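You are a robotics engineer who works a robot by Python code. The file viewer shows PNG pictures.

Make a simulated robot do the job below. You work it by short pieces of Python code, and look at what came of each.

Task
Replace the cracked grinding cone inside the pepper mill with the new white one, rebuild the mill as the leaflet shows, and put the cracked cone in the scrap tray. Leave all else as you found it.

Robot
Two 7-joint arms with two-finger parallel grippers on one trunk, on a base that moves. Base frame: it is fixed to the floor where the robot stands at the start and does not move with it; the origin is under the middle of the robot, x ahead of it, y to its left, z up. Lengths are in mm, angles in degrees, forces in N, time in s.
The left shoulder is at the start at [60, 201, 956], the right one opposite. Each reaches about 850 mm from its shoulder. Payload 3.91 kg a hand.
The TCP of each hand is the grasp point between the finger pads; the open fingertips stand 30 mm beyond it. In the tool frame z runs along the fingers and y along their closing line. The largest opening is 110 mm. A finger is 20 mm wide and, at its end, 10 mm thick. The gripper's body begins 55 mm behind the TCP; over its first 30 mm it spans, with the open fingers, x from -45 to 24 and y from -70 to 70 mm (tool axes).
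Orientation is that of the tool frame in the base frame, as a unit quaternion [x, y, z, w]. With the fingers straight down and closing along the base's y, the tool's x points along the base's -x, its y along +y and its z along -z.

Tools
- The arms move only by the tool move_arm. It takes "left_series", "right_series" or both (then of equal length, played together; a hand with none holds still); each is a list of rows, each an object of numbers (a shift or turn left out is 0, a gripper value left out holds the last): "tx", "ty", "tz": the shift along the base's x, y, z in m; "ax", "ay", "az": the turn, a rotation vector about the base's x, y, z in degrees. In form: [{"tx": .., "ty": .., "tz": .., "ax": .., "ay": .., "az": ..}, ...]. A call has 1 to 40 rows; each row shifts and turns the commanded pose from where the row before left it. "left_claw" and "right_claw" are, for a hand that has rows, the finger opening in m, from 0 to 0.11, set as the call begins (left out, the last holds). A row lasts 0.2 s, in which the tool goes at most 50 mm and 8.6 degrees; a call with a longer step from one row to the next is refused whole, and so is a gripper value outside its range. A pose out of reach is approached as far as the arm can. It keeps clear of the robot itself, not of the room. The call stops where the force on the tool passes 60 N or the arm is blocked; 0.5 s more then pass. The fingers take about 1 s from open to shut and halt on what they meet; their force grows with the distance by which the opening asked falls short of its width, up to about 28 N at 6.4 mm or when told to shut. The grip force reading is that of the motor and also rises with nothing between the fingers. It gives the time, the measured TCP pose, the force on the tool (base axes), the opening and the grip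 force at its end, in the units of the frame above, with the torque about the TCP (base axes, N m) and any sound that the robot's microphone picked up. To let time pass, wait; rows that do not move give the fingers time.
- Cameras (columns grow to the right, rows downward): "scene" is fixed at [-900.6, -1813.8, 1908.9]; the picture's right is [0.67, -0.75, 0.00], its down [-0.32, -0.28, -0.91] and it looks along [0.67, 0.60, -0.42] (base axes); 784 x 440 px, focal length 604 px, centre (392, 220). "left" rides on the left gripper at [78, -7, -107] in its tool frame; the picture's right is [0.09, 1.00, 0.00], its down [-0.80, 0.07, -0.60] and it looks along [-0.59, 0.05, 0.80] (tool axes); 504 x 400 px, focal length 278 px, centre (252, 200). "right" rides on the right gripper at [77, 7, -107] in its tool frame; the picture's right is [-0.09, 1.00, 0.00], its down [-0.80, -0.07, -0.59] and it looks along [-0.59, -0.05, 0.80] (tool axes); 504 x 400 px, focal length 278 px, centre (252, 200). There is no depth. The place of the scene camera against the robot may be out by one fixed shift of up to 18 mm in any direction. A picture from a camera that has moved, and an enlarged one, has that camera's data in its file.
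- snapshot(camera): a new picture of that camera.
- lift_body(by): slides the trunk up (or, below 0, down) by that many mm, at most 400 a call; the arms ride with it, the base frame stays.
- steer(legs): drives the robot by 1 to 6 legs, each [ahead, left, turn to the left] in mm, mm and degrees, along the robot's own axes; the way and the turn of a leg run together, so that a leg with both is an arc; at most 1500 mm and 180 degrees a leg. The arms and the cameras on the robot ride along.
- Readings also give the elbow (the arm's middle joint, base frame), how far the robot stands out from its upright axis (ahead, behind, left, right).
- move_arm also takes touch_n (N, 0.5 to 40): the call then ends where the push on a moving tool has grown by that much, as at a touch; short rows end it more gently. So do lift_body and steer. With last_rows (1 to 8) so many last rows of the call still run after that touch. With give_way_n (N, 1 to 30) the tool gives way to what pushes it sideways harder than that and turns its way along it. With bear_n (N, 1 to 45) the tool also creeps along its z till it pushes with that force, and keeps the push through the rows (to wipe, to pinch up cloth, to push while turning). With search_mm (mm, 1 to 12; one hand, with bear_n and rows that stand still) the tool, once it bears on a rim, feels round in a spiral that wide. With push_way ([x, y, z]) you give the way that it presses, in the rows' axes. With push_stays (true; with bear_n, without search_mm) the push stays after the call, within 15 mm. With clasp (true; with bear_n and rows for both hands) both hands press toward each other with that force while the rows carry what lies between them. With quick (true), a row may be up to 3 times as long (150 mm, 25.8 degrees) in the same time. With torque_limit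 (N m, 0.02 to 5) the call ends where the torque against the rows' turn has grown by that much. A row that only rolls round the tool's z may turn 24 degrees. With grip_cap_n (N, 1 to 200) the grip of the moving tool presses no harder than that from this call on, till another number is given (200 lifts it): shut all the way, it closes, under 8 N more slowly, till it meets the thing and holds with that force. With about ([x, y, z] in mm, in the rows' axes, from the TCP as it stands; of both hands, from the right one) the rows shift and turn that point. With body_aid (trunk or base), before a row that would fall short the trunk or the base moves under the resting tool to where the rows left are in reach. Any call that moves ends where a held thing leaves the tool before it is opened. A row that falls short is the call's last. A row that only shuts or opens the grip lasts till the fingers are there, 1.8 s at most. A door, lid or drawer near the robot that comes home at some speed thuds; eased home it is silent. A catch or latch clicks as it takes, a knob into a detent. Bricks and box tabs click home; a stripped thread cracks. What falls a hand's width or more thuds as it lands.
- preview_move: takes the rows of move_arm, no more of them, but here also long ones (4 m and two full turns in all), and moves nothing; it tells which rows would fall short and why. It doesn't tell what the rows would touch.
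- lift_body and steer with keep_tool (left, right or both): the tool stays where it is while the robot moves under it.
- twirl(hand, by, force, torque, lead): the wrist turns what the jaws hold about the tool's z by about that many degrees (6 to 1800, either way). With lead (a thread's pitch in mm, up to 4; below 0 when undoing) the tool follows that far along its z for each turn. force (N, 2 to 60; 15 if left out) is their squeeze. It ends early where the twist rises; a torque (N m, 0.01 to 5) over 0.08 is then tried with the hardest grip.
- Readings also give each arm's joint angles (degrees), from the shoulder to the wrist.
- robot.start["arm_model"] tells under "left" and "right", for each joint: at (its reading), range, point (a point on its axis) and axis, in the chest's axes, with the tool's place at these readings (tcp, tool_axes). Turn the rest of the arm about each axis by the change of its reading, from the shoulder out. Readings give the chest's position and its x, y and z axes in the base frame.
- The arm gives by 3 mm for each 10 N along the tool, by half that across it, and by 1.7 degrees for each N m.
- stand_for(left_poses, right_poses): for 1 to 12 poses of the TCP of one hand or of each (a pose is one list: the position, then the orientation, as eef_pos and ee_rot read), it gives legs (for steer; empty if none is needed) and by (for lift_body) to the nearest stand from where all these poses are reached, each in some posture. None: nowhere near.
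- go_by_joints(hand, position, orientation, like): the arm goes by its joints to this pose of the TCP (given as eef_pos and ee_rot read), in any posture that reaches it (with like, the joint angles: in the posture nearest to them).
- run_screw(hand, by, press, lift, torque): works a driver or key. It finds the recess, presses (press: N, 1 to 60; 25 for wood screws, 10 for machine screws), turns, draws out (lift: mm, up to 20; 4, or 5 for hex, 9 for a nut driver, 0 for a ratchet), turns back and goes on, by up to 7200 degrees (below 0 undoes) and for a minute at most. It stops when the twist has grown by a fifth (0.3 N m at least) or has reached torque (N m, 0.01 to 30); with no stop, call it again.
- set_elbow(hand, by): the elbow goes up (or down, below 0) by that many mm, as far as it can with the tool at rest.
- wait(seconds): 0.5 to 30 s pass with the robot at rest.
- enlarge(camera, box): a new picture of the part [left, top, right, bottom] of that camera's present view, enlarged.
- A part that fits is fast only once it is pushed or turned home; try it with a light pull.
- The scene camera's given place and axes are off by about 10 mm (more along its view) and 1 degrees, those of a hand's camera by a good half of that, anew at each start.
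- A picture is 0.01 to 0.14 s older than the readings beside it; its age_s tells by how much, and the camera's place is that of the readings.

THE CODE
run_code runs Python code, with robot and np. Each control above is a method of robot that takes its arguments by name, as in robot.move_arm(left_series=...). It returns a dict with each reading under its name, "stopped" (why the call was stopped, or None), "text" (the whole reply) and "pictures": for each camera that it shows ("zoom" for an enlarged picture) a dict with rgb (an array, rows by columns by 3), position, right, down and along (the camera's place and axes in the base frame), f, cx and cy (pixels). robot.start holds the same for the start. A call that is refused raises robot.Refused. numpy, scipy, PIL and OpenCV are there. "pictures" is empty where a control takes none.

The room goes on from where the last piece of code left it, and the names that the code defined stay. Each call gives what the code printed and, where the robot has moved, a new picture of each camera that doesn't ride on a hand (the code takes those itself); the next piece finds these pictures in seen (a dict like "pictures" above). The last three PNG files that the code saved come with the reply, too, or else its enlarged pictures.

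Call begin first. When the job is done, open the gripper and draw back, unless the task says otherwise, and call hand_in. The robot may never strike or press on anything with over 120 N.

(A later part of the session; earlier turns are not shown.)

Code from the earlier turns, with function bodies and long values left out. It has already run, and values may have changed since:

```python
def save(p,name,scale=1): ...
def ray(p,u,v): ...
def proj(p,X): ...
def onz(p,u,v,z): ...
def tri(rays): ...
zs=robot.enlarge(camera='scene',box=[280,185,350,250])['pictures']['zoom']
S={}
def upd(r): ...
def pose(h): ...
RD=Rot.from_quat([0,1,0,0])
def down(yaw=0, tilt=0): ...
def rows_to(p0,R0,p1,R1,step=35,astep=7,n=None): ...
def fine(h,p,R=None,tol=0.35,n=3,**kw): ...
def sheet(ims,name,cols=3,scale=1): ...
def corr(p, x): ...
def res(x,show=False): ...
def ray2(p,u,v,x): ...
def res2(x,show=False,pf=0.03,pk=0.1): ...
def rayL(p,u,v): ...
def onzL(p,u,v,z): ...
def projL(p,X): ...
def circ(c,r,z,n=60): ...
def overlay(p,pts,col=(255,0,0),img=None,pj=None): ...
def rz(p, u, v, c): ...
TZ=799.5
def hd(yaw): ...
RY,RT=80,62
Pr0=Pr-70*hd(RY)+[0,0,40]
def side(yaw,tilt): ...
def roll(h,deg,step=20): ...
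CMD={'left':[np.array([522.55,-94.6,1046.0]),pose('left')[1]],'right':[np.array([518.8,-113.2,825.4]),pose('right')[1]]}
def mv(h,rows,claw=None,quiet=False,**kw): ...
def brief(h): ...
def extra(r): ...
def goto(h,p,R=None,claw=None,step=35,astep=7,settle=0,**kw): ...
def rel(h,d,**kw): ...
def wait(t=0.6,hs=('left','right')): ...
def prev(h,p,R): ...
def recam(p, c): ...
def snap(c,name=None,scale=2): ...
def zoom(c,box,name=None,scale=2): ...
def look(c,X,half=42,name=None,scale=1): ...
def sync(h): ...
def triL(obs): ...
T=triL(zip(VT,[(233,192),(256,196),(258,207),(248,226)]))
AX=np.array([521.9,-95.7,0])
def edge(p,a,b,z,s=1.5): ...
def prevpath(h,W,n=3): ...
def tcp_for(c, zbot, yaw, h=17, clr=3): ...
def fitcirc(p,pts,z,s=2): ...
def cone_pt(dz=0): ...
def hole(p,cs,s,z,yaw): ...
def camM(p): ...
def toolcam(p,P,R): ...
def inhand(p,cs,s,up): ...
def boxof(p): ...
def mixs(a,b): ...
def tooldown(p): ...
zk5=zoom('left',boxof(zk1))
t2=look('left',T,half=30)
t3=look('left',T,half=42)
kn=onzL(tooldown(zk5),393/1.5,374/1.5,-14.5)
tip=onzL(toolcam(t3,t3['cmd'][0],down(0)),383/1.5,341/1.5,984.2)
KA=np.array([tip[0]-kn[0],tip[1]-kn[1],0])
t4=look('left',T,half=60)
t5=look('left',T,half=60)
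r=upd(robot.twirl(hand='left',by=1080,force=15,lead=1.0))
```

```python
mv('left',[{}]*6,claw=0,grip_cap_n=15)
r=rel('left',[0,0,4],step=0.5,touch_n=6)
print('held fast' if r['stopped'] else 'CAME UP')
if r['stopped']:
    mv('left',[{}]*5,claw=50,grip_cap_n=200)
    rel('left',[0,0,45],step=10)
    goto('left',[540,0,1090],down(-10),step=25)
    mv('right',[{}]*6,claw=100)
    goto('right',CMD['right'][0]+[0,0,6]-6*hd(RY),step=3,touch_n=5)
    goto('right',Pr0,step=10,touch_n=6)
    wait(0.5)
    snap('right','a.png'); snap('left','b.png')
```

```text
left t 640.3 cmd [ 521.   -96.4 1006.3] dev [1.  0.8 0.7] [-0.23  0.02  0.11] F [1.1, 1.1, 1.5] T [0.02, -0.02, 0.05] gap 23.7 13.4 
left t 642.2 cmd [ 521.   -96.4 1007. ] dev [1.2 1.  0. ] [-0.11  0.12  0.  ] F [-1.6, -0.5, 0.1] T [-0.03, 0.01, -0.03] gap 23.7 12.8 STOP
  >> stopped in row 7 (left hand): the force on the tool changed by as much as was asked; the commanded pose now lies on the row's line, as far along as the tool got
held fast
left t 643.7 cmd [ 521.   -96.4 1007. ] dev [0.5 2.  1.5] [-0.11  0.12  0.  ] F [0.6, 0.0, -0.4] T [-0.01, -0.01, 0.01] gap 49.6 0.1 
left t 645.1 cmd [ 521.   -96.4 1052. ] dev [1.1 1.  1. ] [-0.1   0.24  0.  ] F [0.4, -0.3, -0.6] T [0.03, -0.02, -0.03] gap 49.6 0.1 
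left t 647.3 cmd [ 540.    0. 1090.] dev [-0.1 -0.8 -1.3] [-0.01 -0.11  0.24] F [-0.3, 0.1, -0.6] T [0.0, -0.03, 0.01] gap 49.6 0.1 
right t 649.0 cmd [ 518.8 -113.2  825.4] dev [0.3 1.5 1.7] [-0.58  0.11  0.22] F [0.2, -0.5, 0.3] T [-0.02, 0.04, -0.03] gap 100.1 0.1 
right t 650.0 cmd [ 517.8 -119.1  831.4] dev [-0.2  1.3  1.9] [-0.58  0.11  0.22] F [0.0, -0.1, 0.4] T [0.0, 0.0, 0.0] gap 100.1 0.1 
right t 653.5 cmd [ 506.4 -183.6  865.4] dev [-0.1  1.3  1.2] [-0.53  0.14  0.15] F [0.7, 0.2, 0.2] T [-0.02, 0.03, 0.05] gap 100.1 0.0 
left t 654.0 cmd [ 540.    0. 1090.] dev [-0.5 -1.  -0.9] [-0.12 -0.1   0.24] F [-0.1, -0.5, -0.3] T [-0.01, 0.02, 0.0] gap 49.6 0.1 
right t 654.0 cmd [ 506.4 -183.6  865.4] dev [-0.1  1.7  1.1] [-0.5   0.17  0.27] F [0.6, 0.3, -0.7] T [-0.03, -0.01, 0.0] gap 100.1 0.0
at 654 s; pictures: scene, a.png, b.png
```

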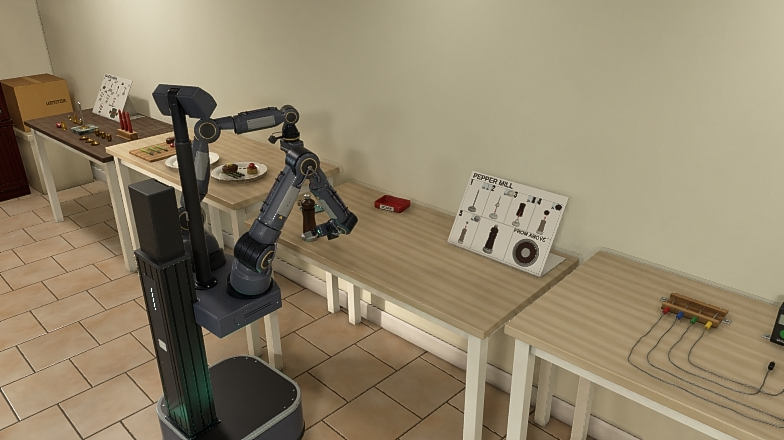

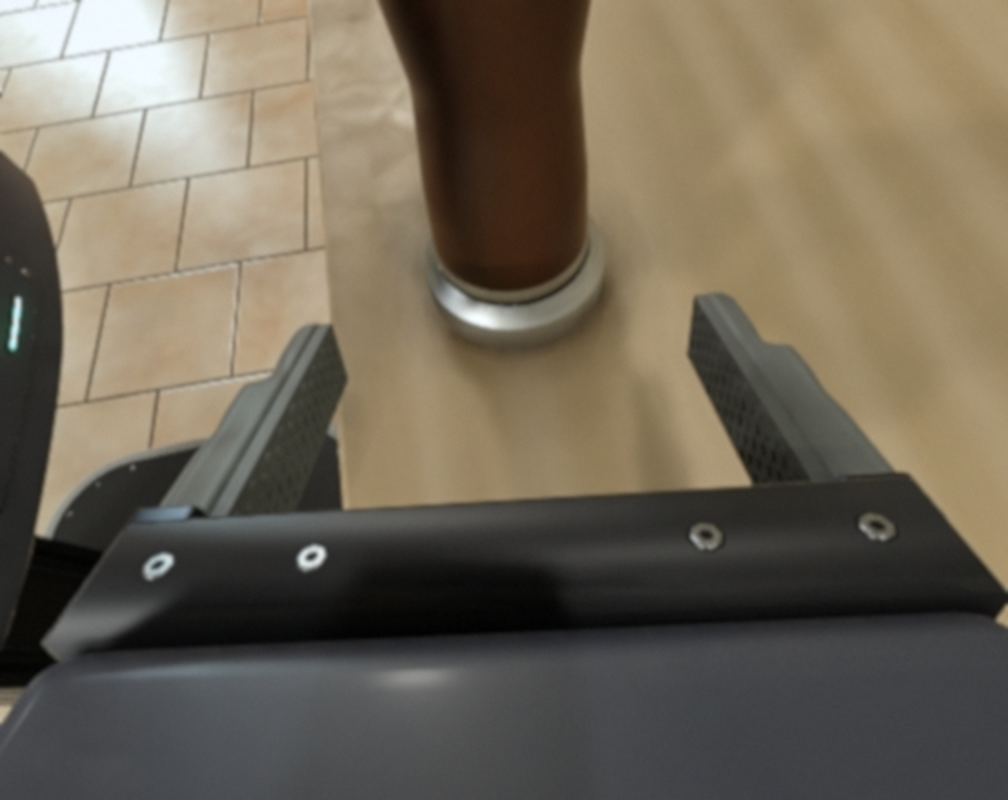

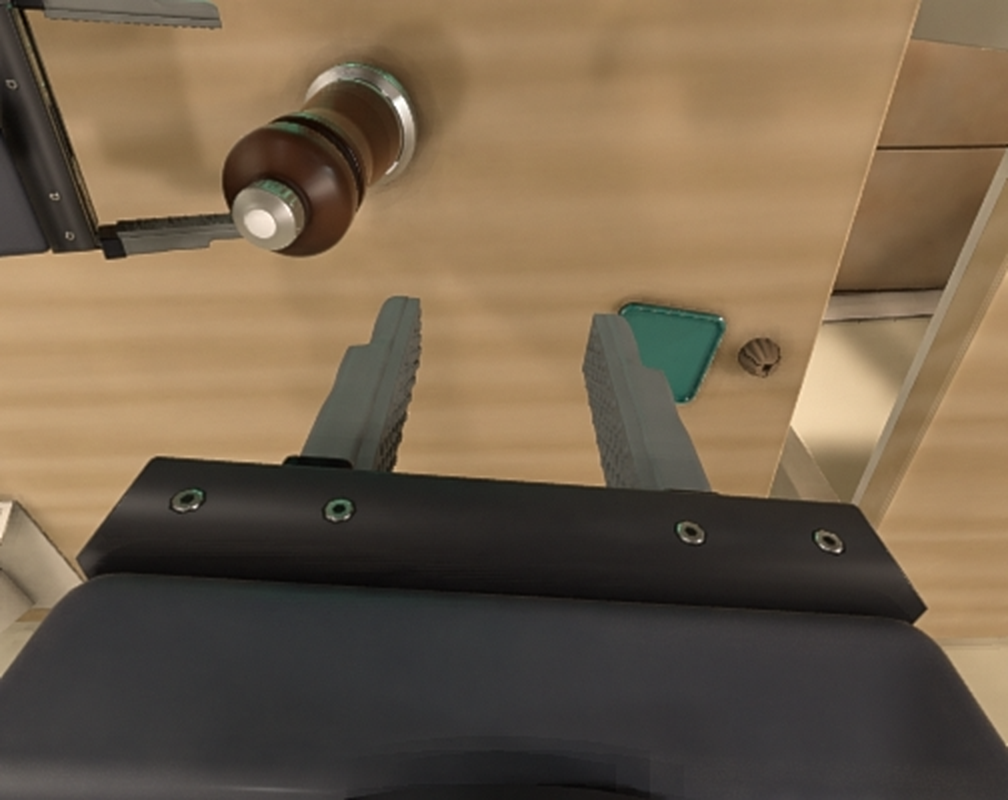

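```python
goto('right',[485,-260,960],step=25)
goto('right',[450,-360,1080],down(-100,-10))
goto('right',[400,-420,1090],down(-20,0))
print(S['right_joint angles'],S['right_elbow'])
zf=zoom('scene',[280,185,350,250])
sheet([zs,zf],'a.png',2,1)
goto('left',[660,30,1020],down(-25,15),step=25,settle=2)
ps1=snap('left','b.png')
print(S['left_joint angles'])
```

```text
right t 655.4 cmd [ 485. -260.  960.] dev [2.3 2.3 3.5] [-0.53  0.14  0.15] F [0.6, 0.4, 0.0] T [0.06, -0.01, 0.01] gap 100.1 0.1 
right t 657.5 cmd [ 450. -360. 1080.] dev [ 3.4 -1.3  3.8] [-0.61  0.34  0.18] F [0.5, 0.1, -0.4] T [-0.02, -0.01, -0.04] gap 100.1 0.1 
right t 660.3 cmd [ 400. -420. 1090.] dev [-0.2 -1.   0.5] [-0.36 -0.05  0.19] F [0.1, 0.3, 0.0] T [-0.03, -0.01, 0.04] gap 100.1 0.0 
[-39.0, -9.1, -36.2, 90.3, -26.0, 97.4, 19.7] [85.2, -415.7, 1255.7]
left t 662.0 cmd [ 660.   30. 1020.] dev [-1.8 -1.6 -0.7] [-0.01 -0.06  0.18] F [-0.1, 0.3, -0.6] T [0.0, 0.01, -0.01] gap 49.6 0.0 
[-21.1, 35.9, -3.8, 63.9, -15.4, 71.6, -5.3]
at 662 s; pictures: scene, a.png, b.png
```

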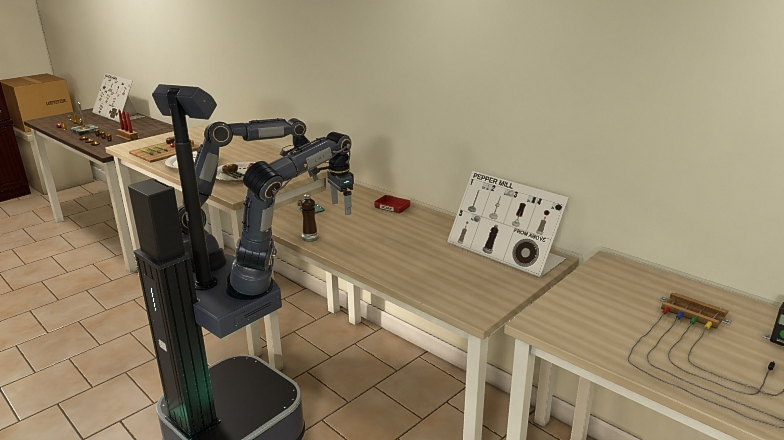

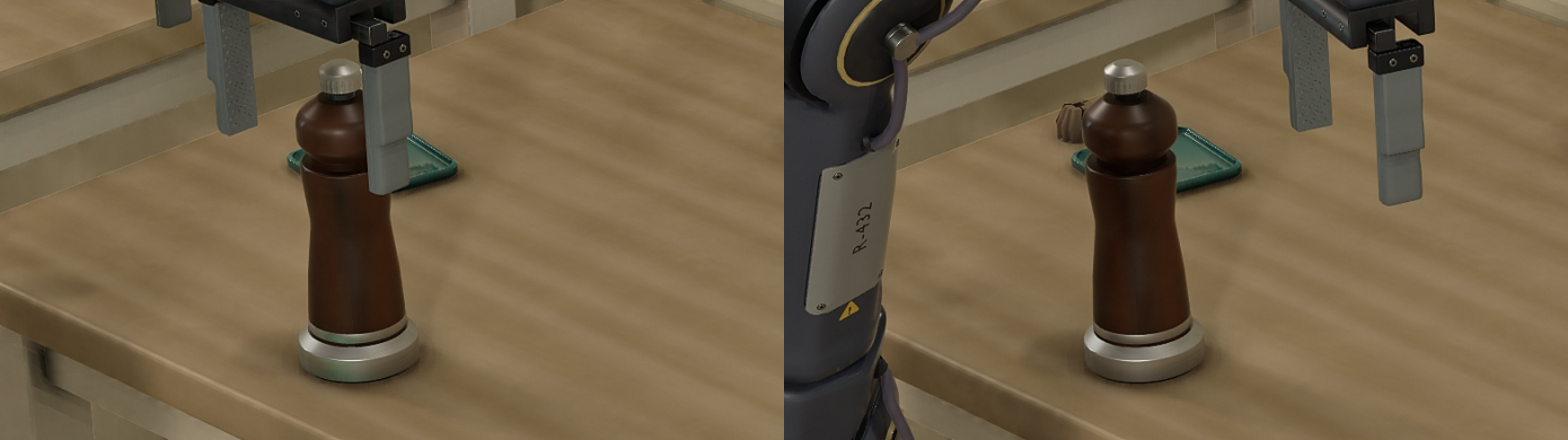

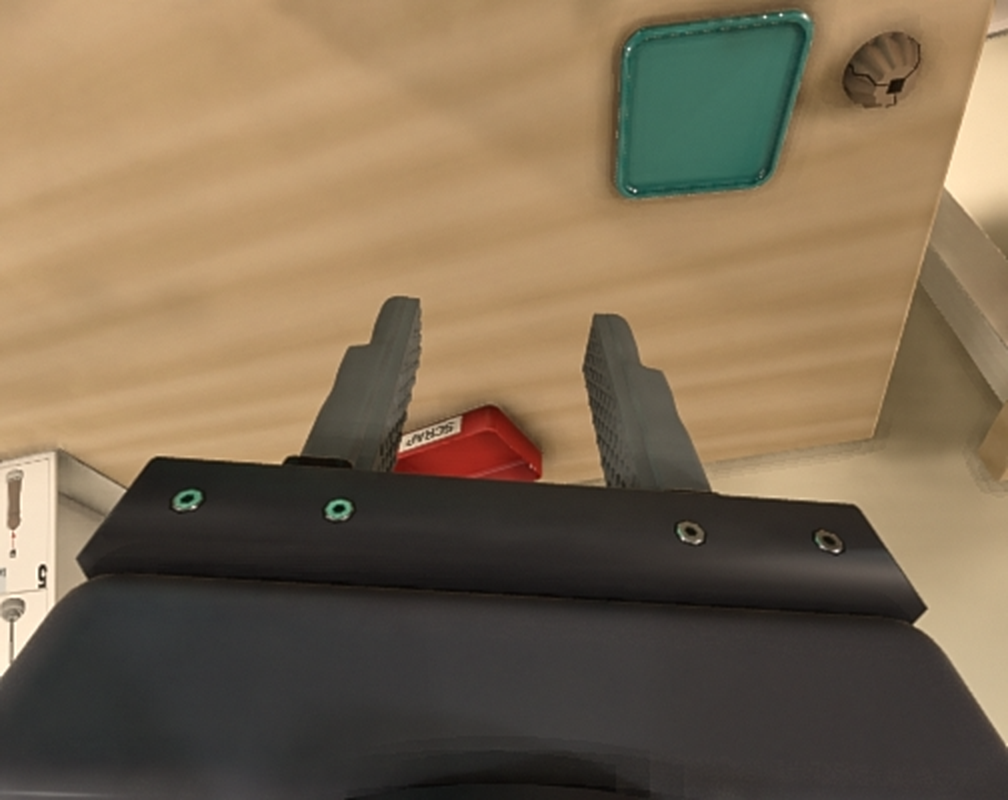

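```python
tc=toolcam(ps1,[521.9,-95.7,1122],down(-90))
for z in (720,800): print('chest front',z,onzL(tc,93,100,z).round(),onzL(tc,85,150,z).round())
print('base front',onzL(tc,195,40,250).round())
print('old cone',onzL(ps1,896/2,85/2,821.5))
zt2=zoom('scene',[365,185,420,222],'a.png',1)
print('near-left bottom corner',onzL(ps1,495/2,405/2,TZ))
W=[([725,200,880],down(0,35)),]
prev('left',[712,200,828],down(-5,35))
```

```text
chest front 720 [ 226. -187.  720.] [ 182. -295.  720.]
chest front 800 [ 272. -161.  800.] [ 234. -252.  800.]
base front [ 339. -121.  250.]
old cone [723.37453598 205.91683177 821.5       ]
near-left bottom corner [927.74971081 -81.98674616 799.5       ]
every row is in reach
at 662 s; pictures: scene, a.png
```

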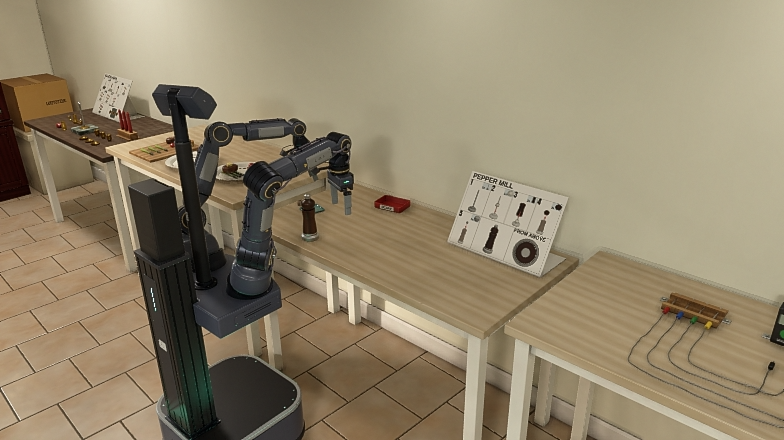

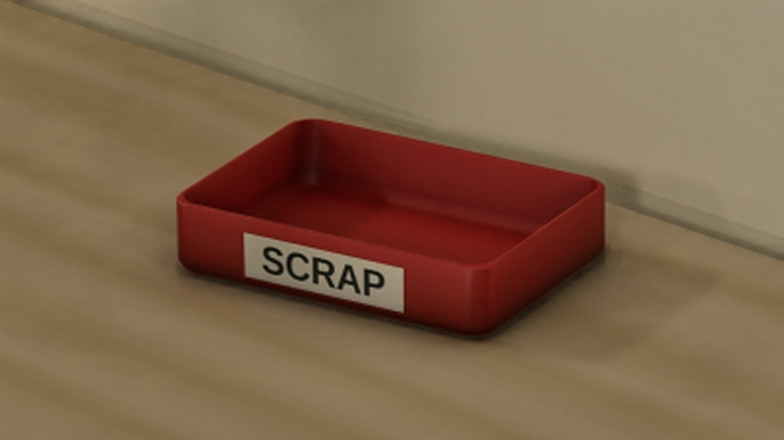

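```python
Rg=down(-10,35)
OC=np.array([723.5,201.5,0])
goto('left',[690,190,930],Rg,claw=46,step=25)
goto('left',OC-11*hd(-10)+[0,0,860],Rg,step=15,settle=3)
g0=look('left',OC+[0,0,815],half=60,name='a.png',scale=2)
print(S['left_joint angles'])
```

```text
left t 663.9 cmd [690. 190. 930.] dev [2.5 2.5 0.9] [-0.14 -0.15  0.1 ] F [-0.1, -0.6, -0.1] T [-0.01, 0.0, 0.02] gap 46.0 0.0 
left t 665.8 cmd [712.7 203.4 860. ] dev [ 1.1 -0.2 -0.2] [-0.06 -0.16  0.24] F [-0.9, -0.3, -0.4] T [0.03, 0.02, 0.02] gap 46.0 0.0 
[4.9, 37.7, -4.3, 84.7, -10.1, 21.8, -15.4]
at 666 s; pictures: scene, a.png
```

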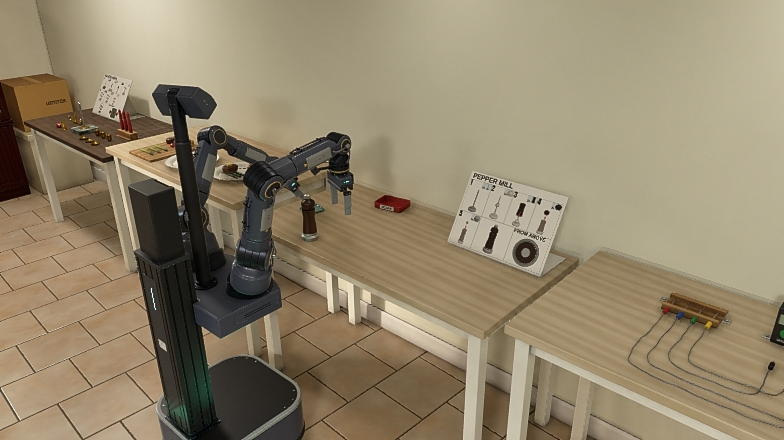

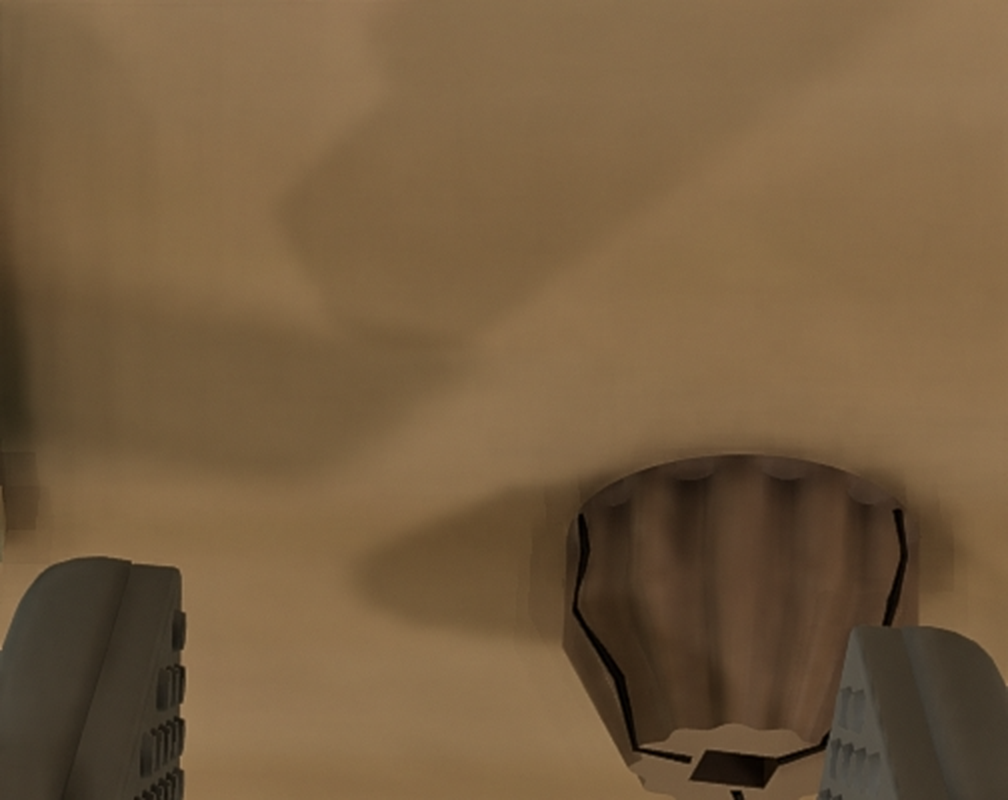

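```python
print(onzL(g0,734/2,770/2,821.5), g0['position'],g0['pose'][0], S['left_eef_pos'])
save(g0['full'],'a.png',2)
goto('left',[712.7,203.4,900],Rg,step=15)
goto('left',[705,205,920],down(-10,10),step=15,settle=3)
g1=snap('left','b.png')
zf2=zoom('scene',[280,185,350,250]); sheet([zf,zf2],'c.png',2,1)
```

```text
[772.1002212  217.83277572 821.5       ] [588.76711472 219.61012995 901.9       ] [712.66711472 203.41012995 860.        ] [713.8, 203.2, 859.8]
left t 666.7 cmd [712.7 203.4 900. ] dev [ 1.7 -0.  -1.7] [-0.14 -0.15  0.1 ] F [-0.2, 0.3, 0.1] T [-0.01, 0.06, 0.0] gap 46.0 0.1 
left t 668.1 cmd [705. 205. 920.] dev [ 1.7  0.  -2.3] [-0.18 -0.12  0.08] F [1.2, -0.5, -0.1] T [-0.03, 0.02, 0.04] gap 46.0 0.0
at 668 s; pictures: scene, a.png, b.png, c.png
```

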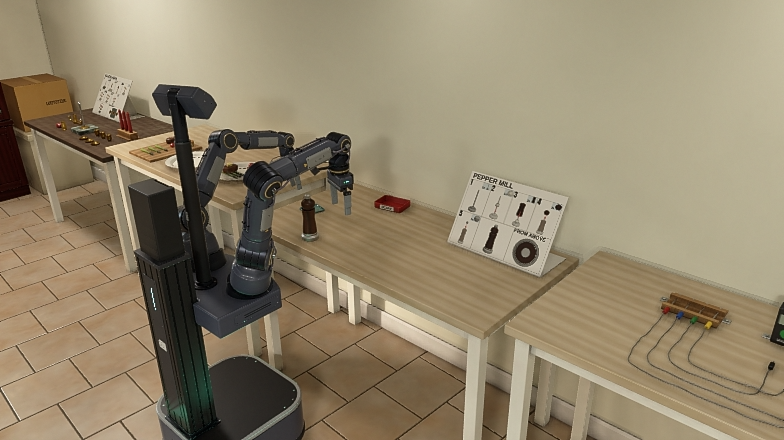

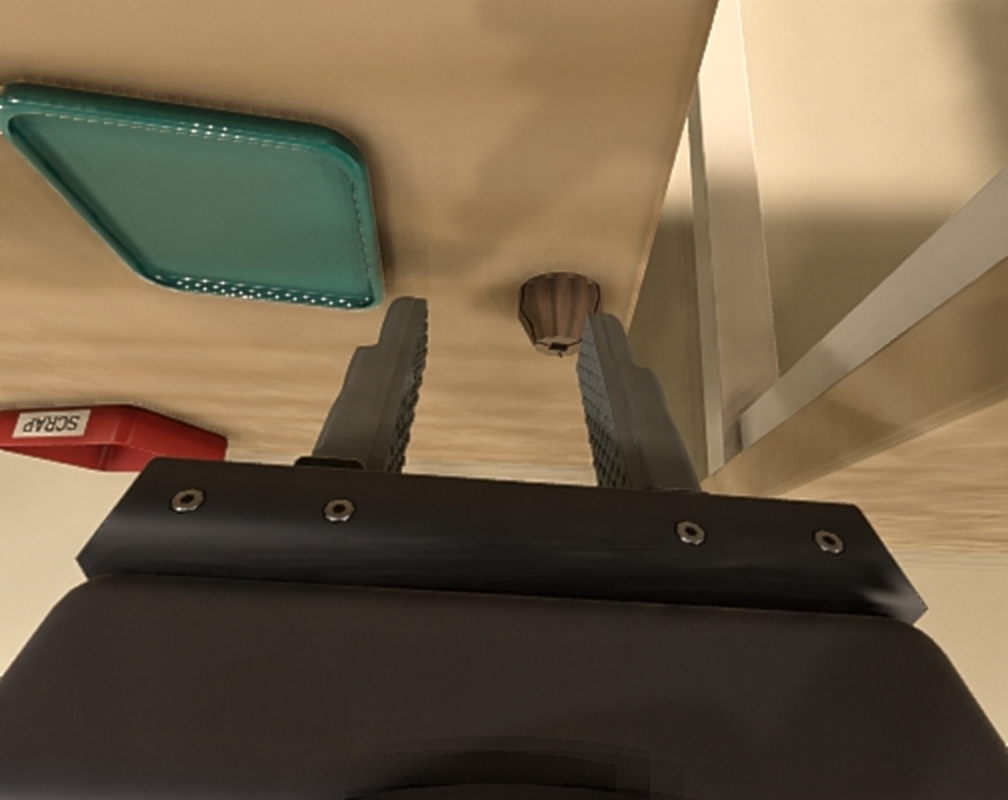

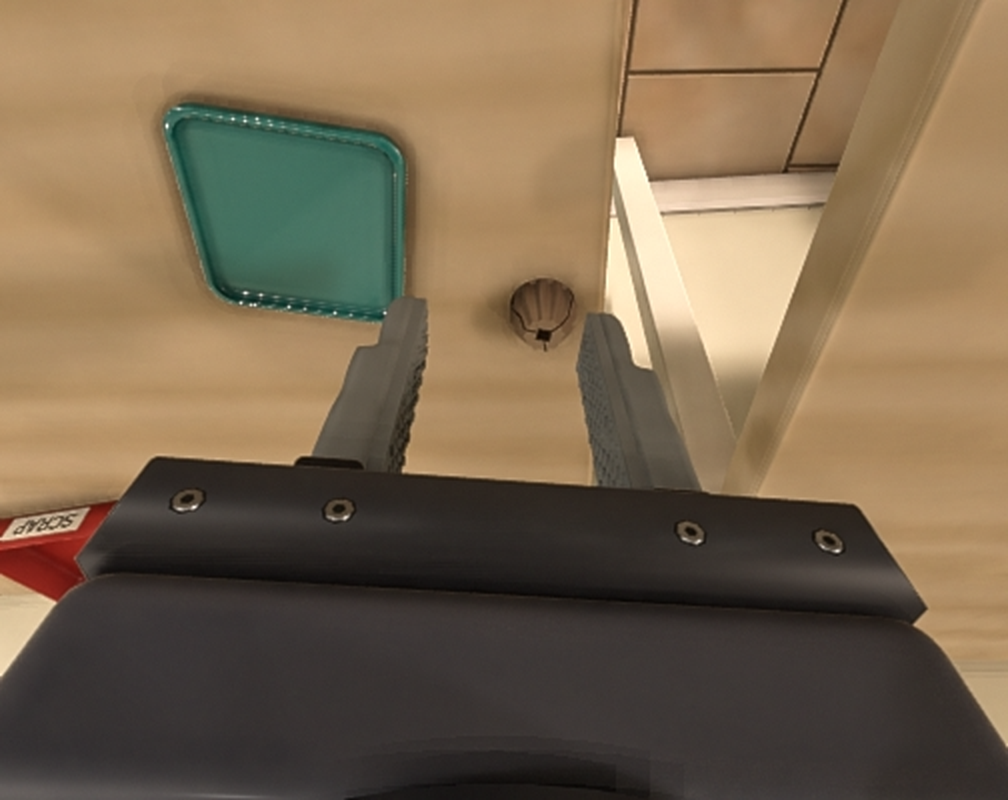

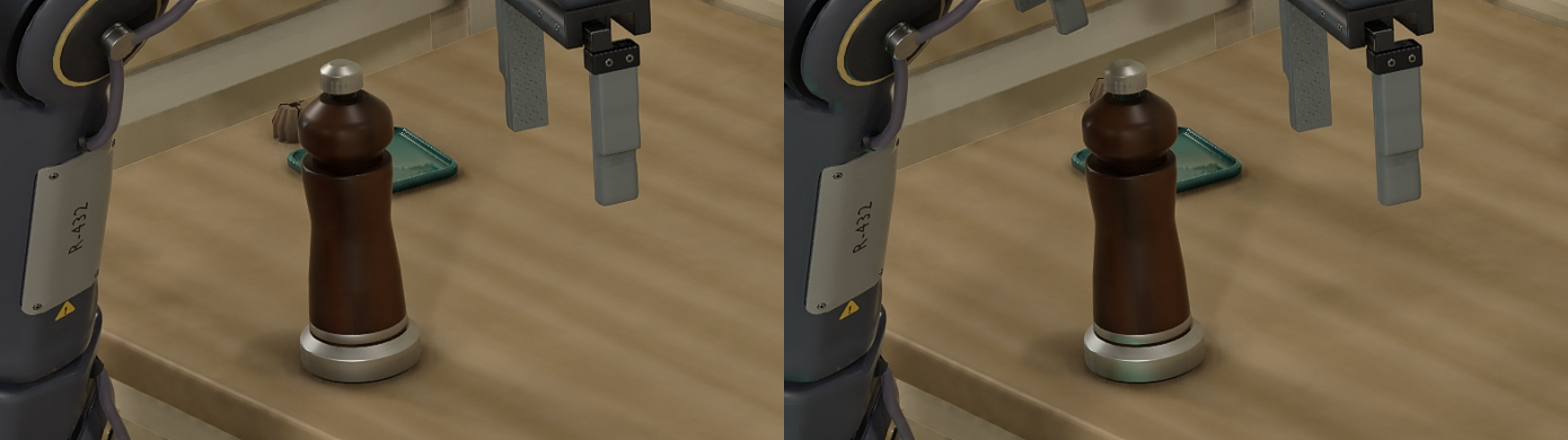

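```python
g1z=look('left',[772,218,815],half=42,name='a.png',scale=2)
X=onzL(g1,543/2,335/2,821.5); print(X)
print(triL([(g1,(543/2,335/2)),(g0,(734/2,770/2))]))
print('edge',onzL(g1,606/2,250/2,TZ))
OC=np.array([X[0],X[1],0])
prev('left',OC-11*hd(-10)+[0,0,832],Rg)
```

```text
[769.41973329 217.7476267  821.5       ]
[767.82 217.8  823.44] [0.07 0.07]
[767.82190358 217.80344314 823.43601652]
edge [739.69796943 247.81401436 799.5       ]
every row is in reach
at 668 s; pictures: scene, a.png
```

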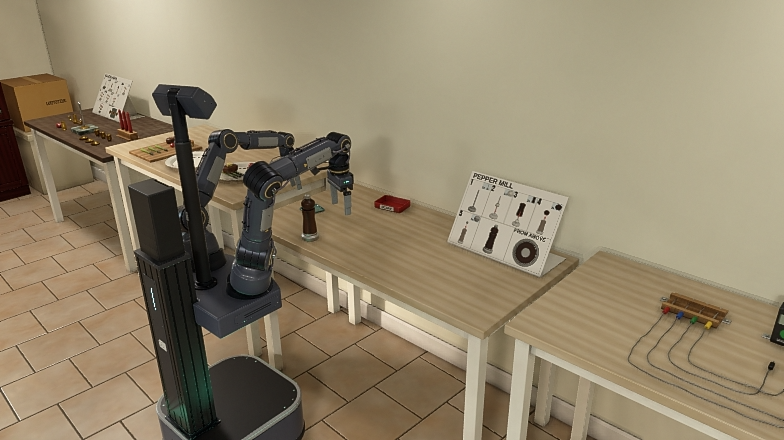

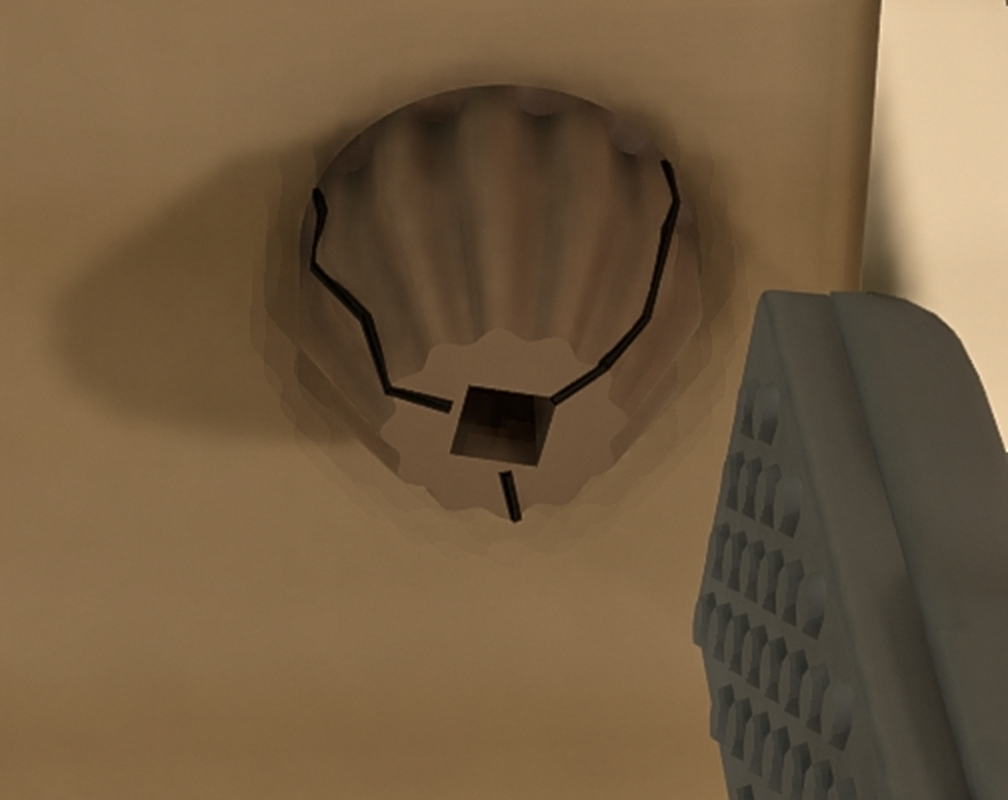

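```python
OC=np.array([768.8,217.8,0])
goto('left',OC-11*hd(-10)+[0,0,895],Rg,claw=52,step=12,astep=4)
goto('left',OC-11*hd(-10)+[0,0,862],Rg,step=6,touch_n=3,settle=2)
g2=look('left',OC+[0,0,815],half=60)
print(projL(g2,OC+[0,0,821.5])*1.5)
save(g2,'a.png',1.5)
```

```text
left t 670.0 cmd [758.  219.7 895. ] dev [ 0.2  0.5 -1. ] [-0.09  0.07 -0.02] F [0.0, -0.4, -0.3] T [-0.01, -0.04, -0.01] gap 51.6 0.0 
left t 671.8 cmd [758.  219.7 862. ] dev [ 0.9 -0.4 -1.9] [-0.12  0.07  0.09] F [-0.3, -0.7, -0.4] T [0.02, 0.0, 0.03] gap 51.6 0.0 
[374.68767965 359.84415233]
at 672 s; pictures: scene, a.png
```

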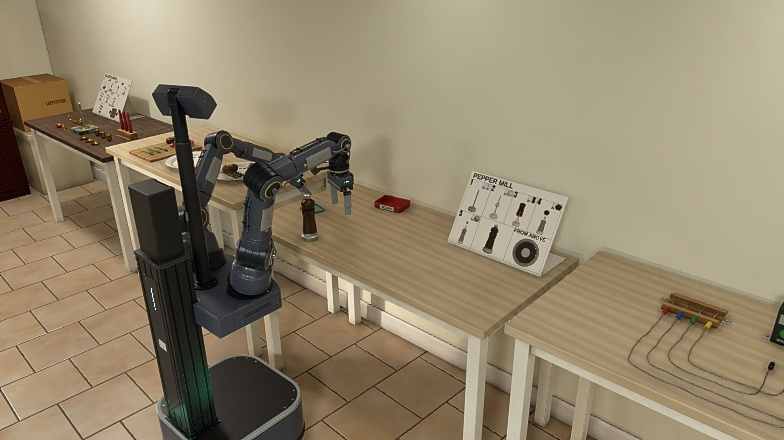

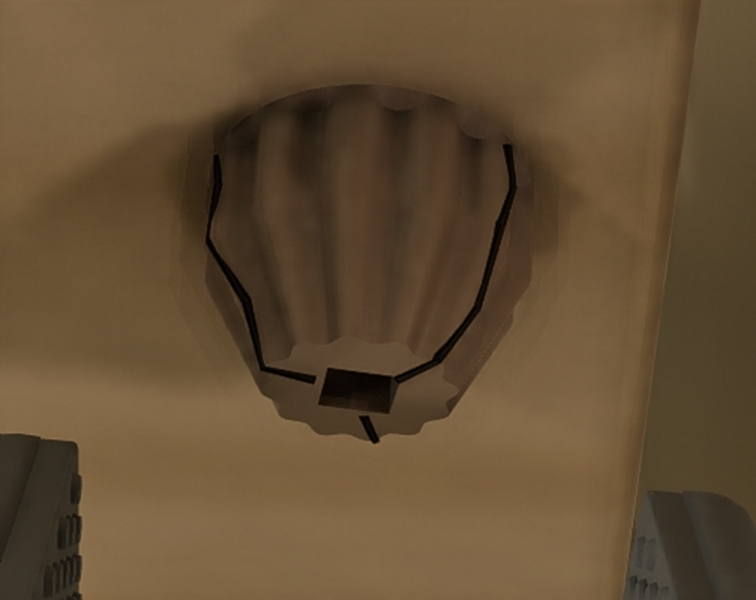

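```python
OC=np.array([769.3,216.5,0])
r=goto('left',OC-11*hd(-10)+[0,0,833.5],Rg,step=2.5,touch_n=3)
if r['stopped']: rel('left',[0,0,1.5])
g3=look('left',OC+[0,0,815],half=60)
mv('left',[{}]*6,claw=0,grip_cap_n=5)
mv('left',[{}]*3,claw=0,grip_cap_n=16)
OLD_G2=CMD['left'][0].copy()
rel('left',[0,0,20],step=4,settle=2)
g4=zoom('left',boxof(g3))
sheet([g3,g4],'a.png',2,1.5)
```

```text
left t 674.6 cmd [758.5 218.4 833.5] dev [ 0.7  1.5 -1. ] [-0.13 -0.04  0.1 ] F [-0.1, -0.5, -0.4] T [0.02, -0.01, 0.0] gap 51.6 0.2 
left t 677.5 cmd [758.5 218.4 833.5] dev [ 0.   1.2 -1.7] [ 0.01 -0.05  0.02] F [0.0, -0.5, -0.2] T [-0.01, -0.02, 0.01] gap 31.0 4.0 
left t 678.3 cmd [758.5 218.4 833.5] dev [ 0.1  0.6 -0.4] [-0.12  0.07  0.09] F [0.4, -0.4, -0.4] T [0.01, 0.02, 0.0] gap 30.6 16.0 
left t 679.8 cmd [758.5 218.4 853.5] dev [-0.1 -0.7 -0.7] [-0.12  0.07  0.09] F [0.7, 0.4, -0.7] T [-0.01, 0.0, 0.0] gap 30.6 15.8
at 680 s; pictures: scene, a.png
```

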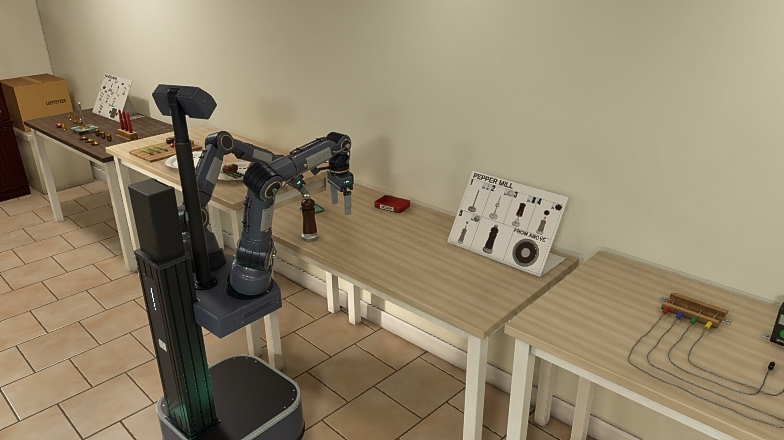

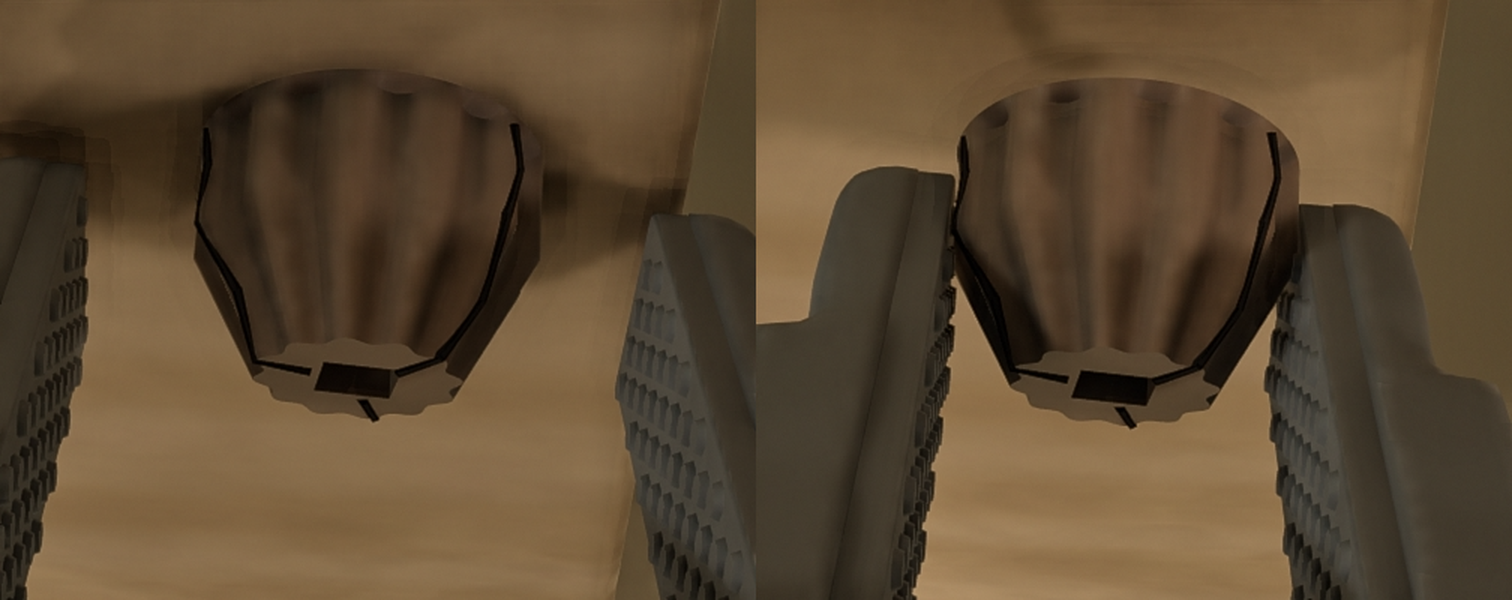

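```python
goto('left',[740,170,930],Rg,step=20)
r=upd(robot.lift_body(by=130)); extra(r); sync('left'); sync('right')
r=upd(robot.steer(legs=[[130,-80,0]],touch_n=10)); extra(r); sync('left'); sync('right')
print(r['stopped'],S['robot x, y, heading'],S['left_eef_pos'],S['left_elbow'],S['left_finger_gap'],S['chest position'])
Rs=down(-13,35)
prevpath('left',[([900,-100,980],Rs),([960,-150,900],Rs),([965,-150,835],Rs)])
```

```text
left t 681.3 cmd [740. 170. 930.] dev [-1.8 -0.3 -2. ] [-0.01  0.06  0.13] F [-0.9, -0.4, -0.3] T [-0.04, -0.05, -0.01] gap 30.6 15.7 
None [198.1, -152.9, -0.2] [869.0, 88.6, 1059.0] [461.9, 130.1, 1342.8] 30.6 [203.9, -149.0, 1084.2]
every row is in reach
at 687 s; pictures: scene
```

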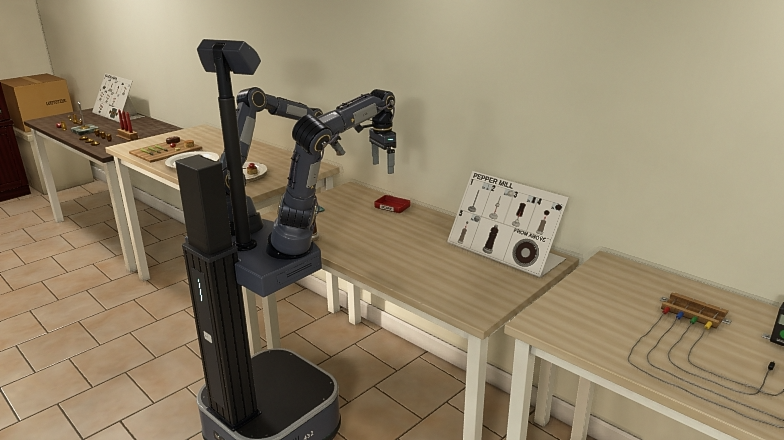

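```python
goto('left',[900,-100,980],Rs,step=20)
goto('left',[935,-135,920],Rs,step=15,settle=3)
print(S['left_joint angles'],S['left_elbow'],S['chest position'])
s0=snap('left','a.png')
```

```text
left t 689.8 cmd [ 900. -100.  980.] dev [2.5 0.9 0.8] [-0.17  0.01  0.19] F [0.2, -0.1, -0.9] T [-0.01, 0.0, 0.02] gap 30.6 15.9 
left t 692.3 cmd [ 935. -135.  920.] dev [ 2.6  1.5 -0.2] [-0.17  0.01  0.19] F [0.5, 0.4, 0.6] T [0.0, 0.0, 0.03] gap 30.6 15.7 
[-21.3, 70.3, -14.9, 53.0, -12.5, 28.0, 10.6] [556.0, -18.7, 1233.3] [203.8, -149.5, 1084.2]
at 692 s; pictures: scene, a.png
```

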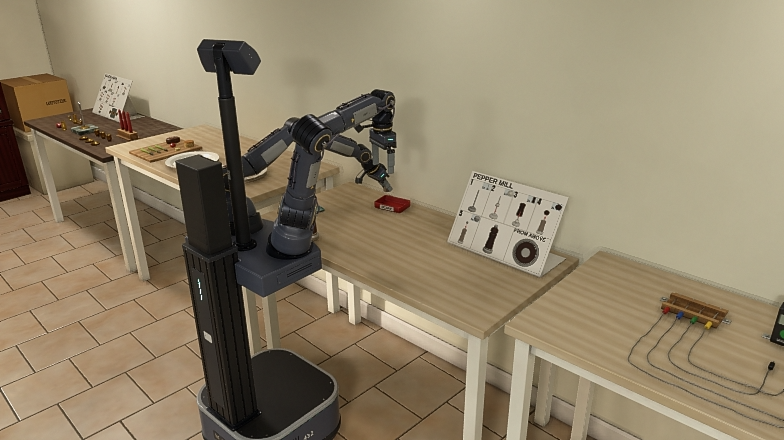

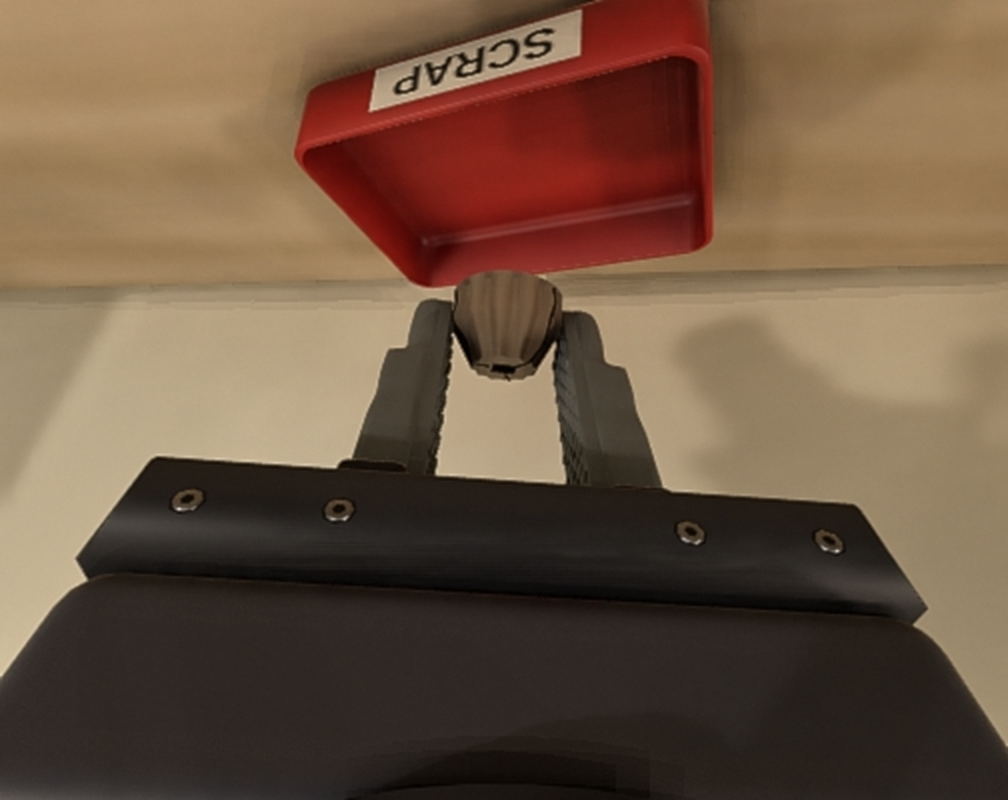

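```python
b=onzL(s0,310/2,88/2,TZ); print('bottom corner',b, rz(s0,294/2,155/2,b))
for z in (826,830):
    Q=np.array([onzL(s0,u/2,v/2,z) for u,v in[(292,150),(710,38),(712,250),(420,290)]]); print(Q.round(),Q.mean(0))
```

```text
bottom corner [ 944.9001606 -214.0111269  799.5      ] (np.float64(0.1), np.float64(830.8))
[[ 947. -217.  826.]
 [ 920.  -80.  826.]
 [1019.  -59.  826.]
 [1045. -200.  826.]] [ 983.12091617 -139.03161425  826.        ]
[[ 943. -214.  830.]
 [ 917.  -81.  830.]
 [1013.  -61.  830.]
 [1039. -197.  830.]] [ 978.25583049 -138.25668393  830.        ]
at 692 s; pictures: none, as the robot has not moved
```

```python
SP=np.array([976,-138,0])-11*hd(-13)
goto('left',SP+[0,0,885],Rs,step=10)
goto('left',SP+[0,0,848],Rs,step=4,touch_n=3)
r=goto('left',SP+[0,0,828],Rs,step=1.2,touch_n=3)
print(S['left_elbow'])
if r['stopped']:
    rel('left',[0,0,-0.5],settle=1)
    s1=snap('left')
    mv('left',[{}]*5,claw=50)
    rel('left',[-10,2,40],step=8)
    goto('left',[930,-128,930],Rs,step=15,settle=2)
    s2_=snap('left')
    sheet([s1,s2_],'a.png',2,1.5)
```

```text
left t 693.7 cmd [ 965.3 -135.5  885. ] dev [ 1.2  1.9 -0.5] [-0.17  0.01  0.19] F [0.0, 0.6, 0.2] T [0.01, -0.01, 0.01] gap 30.6 15.8 
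left t 696.1 cmd [ 965.3 -135.5  848. ] dev [ 0.2  2.1 -0.3] [-0.1   0.    0.33] F [0.5, -0.4, 0.0] T [0.01, 0.01, 0.01] gap 30.6 15.3 
left t 699.2 cmd [ 965.3 -135.5  836.4] dev [2.2 1.8 0. ] [-0.18 -0.1   0.19] F [0.7, 0.3, 0.7] T [0.02, -0.03, 0.01] gap 30.6 15.9 STOP
  >> stopped in row 13 (left hand): the force on the tool changed by as much as was asked; the commanded pose now lies on the row's line, as far along as the tool got
[584.6, -26.5, 1145.3]
left t 699.7 cmd [ 965.3 -135.5  835.9] dev [ 1.   0.7 -1.2] [-0.09 -0.25  0.22] F [0.0, -0.4, 1.6] T [0.01, -0.02, 0.0] gap 30.6 16.2 
left t 701.3 cmd [ 965.3 -135.5  835.9] dev [ 0.8  0.4 -0.8] [-0.07 -0.04 -0.15] F [1.1, -0.5, -0.4] T [0.02, 0.09, 0.01] gap 50.5 0.1 
left t 702.8 cmd [ 955.3 -133.5  875.9] dev [-0.2  0.8 -1.4] [-0.12 -0.14 -0.04] F [0.0, 0.5, -0.4] T [-0.01, -0.01, 0.01] gap 50.5 0.2 
left t 704.1 cmd [ 930. -128.  930.] dev [-0.8 -1.1  0.1] [-0.12 -0.14 -0.04] F [0.1, 0.0, 0.3] T [0.0, 0.0, -0.02] gap 50.5 0.1
at 704 s; pictures: scene, a.png
```

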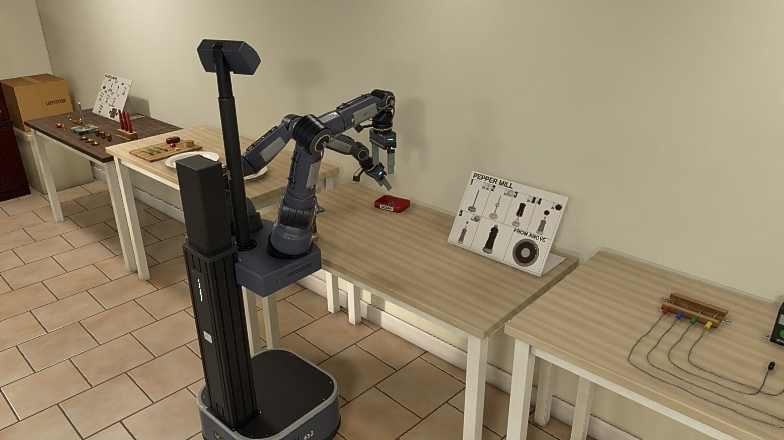

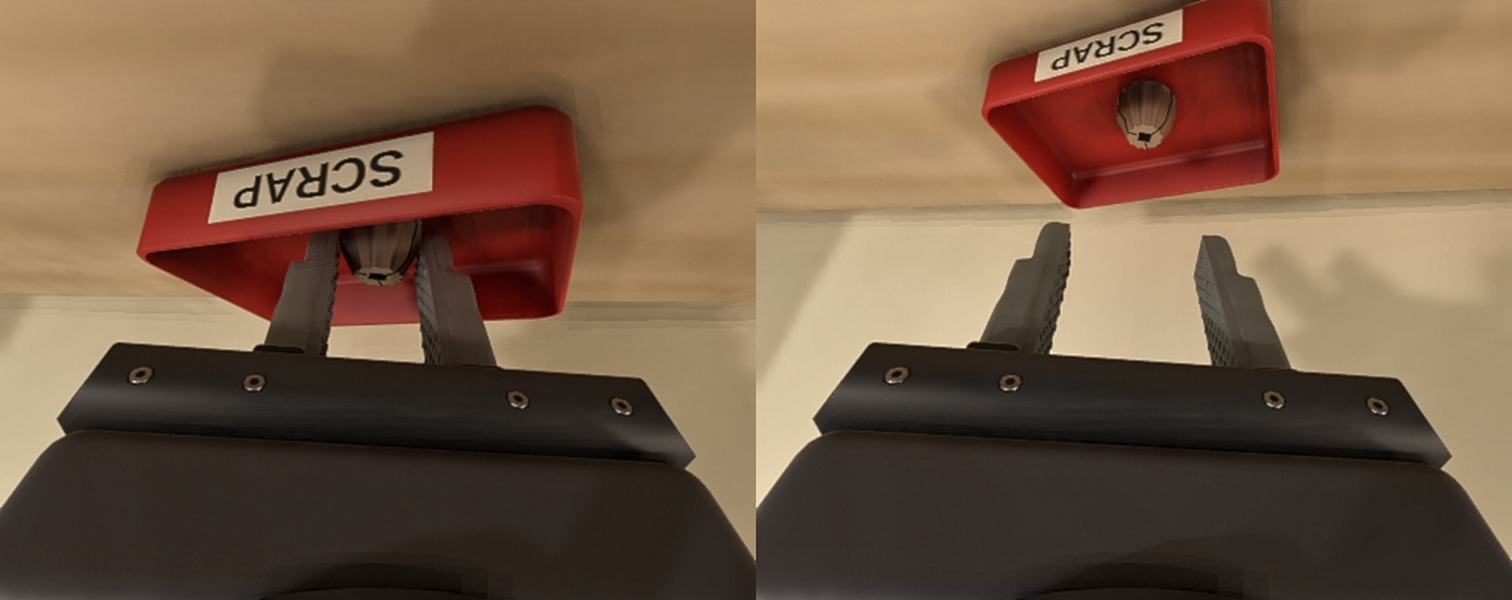

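```python
goto('left',[800,20,1130],down(-10,10),claw=110,step=30)
goto('left',[680,60,1200],down(0,0),step=30)
mv('right',[{}]*3,claw=110)
r=upd(robot.steer(legs=[[-200,60,0]])); extra(r); sync('left'); sync('right')
wait(1.0)
ze=zoom('scene',[280,185,350,250]); zt3=zoom('scene',[365,185,420,222])
sheet([zs,ze,zt2,zt3],'a.png',2,1)
snap('left','b.png')
pe=snap('scene')
sheet([robot.start['pictures']['scene'],pe],'c.png',1,1.4)
```

```text
left t 706.7 cmd [ 800.   20. 1130.] dev [ 1.3  2.8 -0.3] [ 0.08 -0.03 -0.13] F [0.1, 0.6, -0.2] T [0.03, 0.01, 0.02] gap 110.0 0.1 
left t 708.3 cmd [ 680.   60. 1200.] dev [ 4.4  2.8 -2.3] [-0.11  0.   -0.  ] F [-0.8, -0.4, -0.2] T [0.0, 0.01, -0.02] gap 110.0 0.0 
right t 709.4 cmd [ 529.7 -498.8 1220.3] dev [-1.2  0.   0.9] [0. 0. 0.] F [0.1, 0.9, 0.2] T [-0.01, 0.03, -0.01] gap 109.8 0.0 
left t 712.1 cmd [ 486.   124.2 1196.7] dev [-3.8 -0.2  0.1] [0. 0. 0.] F [0.3, -0.7, 0.6] T [-0.03, 0.01, 0.0] gap 110.0 0.0 
right t 712.1 cmd [ 333.  -438.5 1220.1] dev [-2.   1.   0.6] [-0.02 -0.11  0.  ] F [-0.1, -0.2, -0.1] T [0.01, 0.0, 0.02] gap 109.8 0.0
at 712 s; pictures: scene, a.png, b.png, c.png
```

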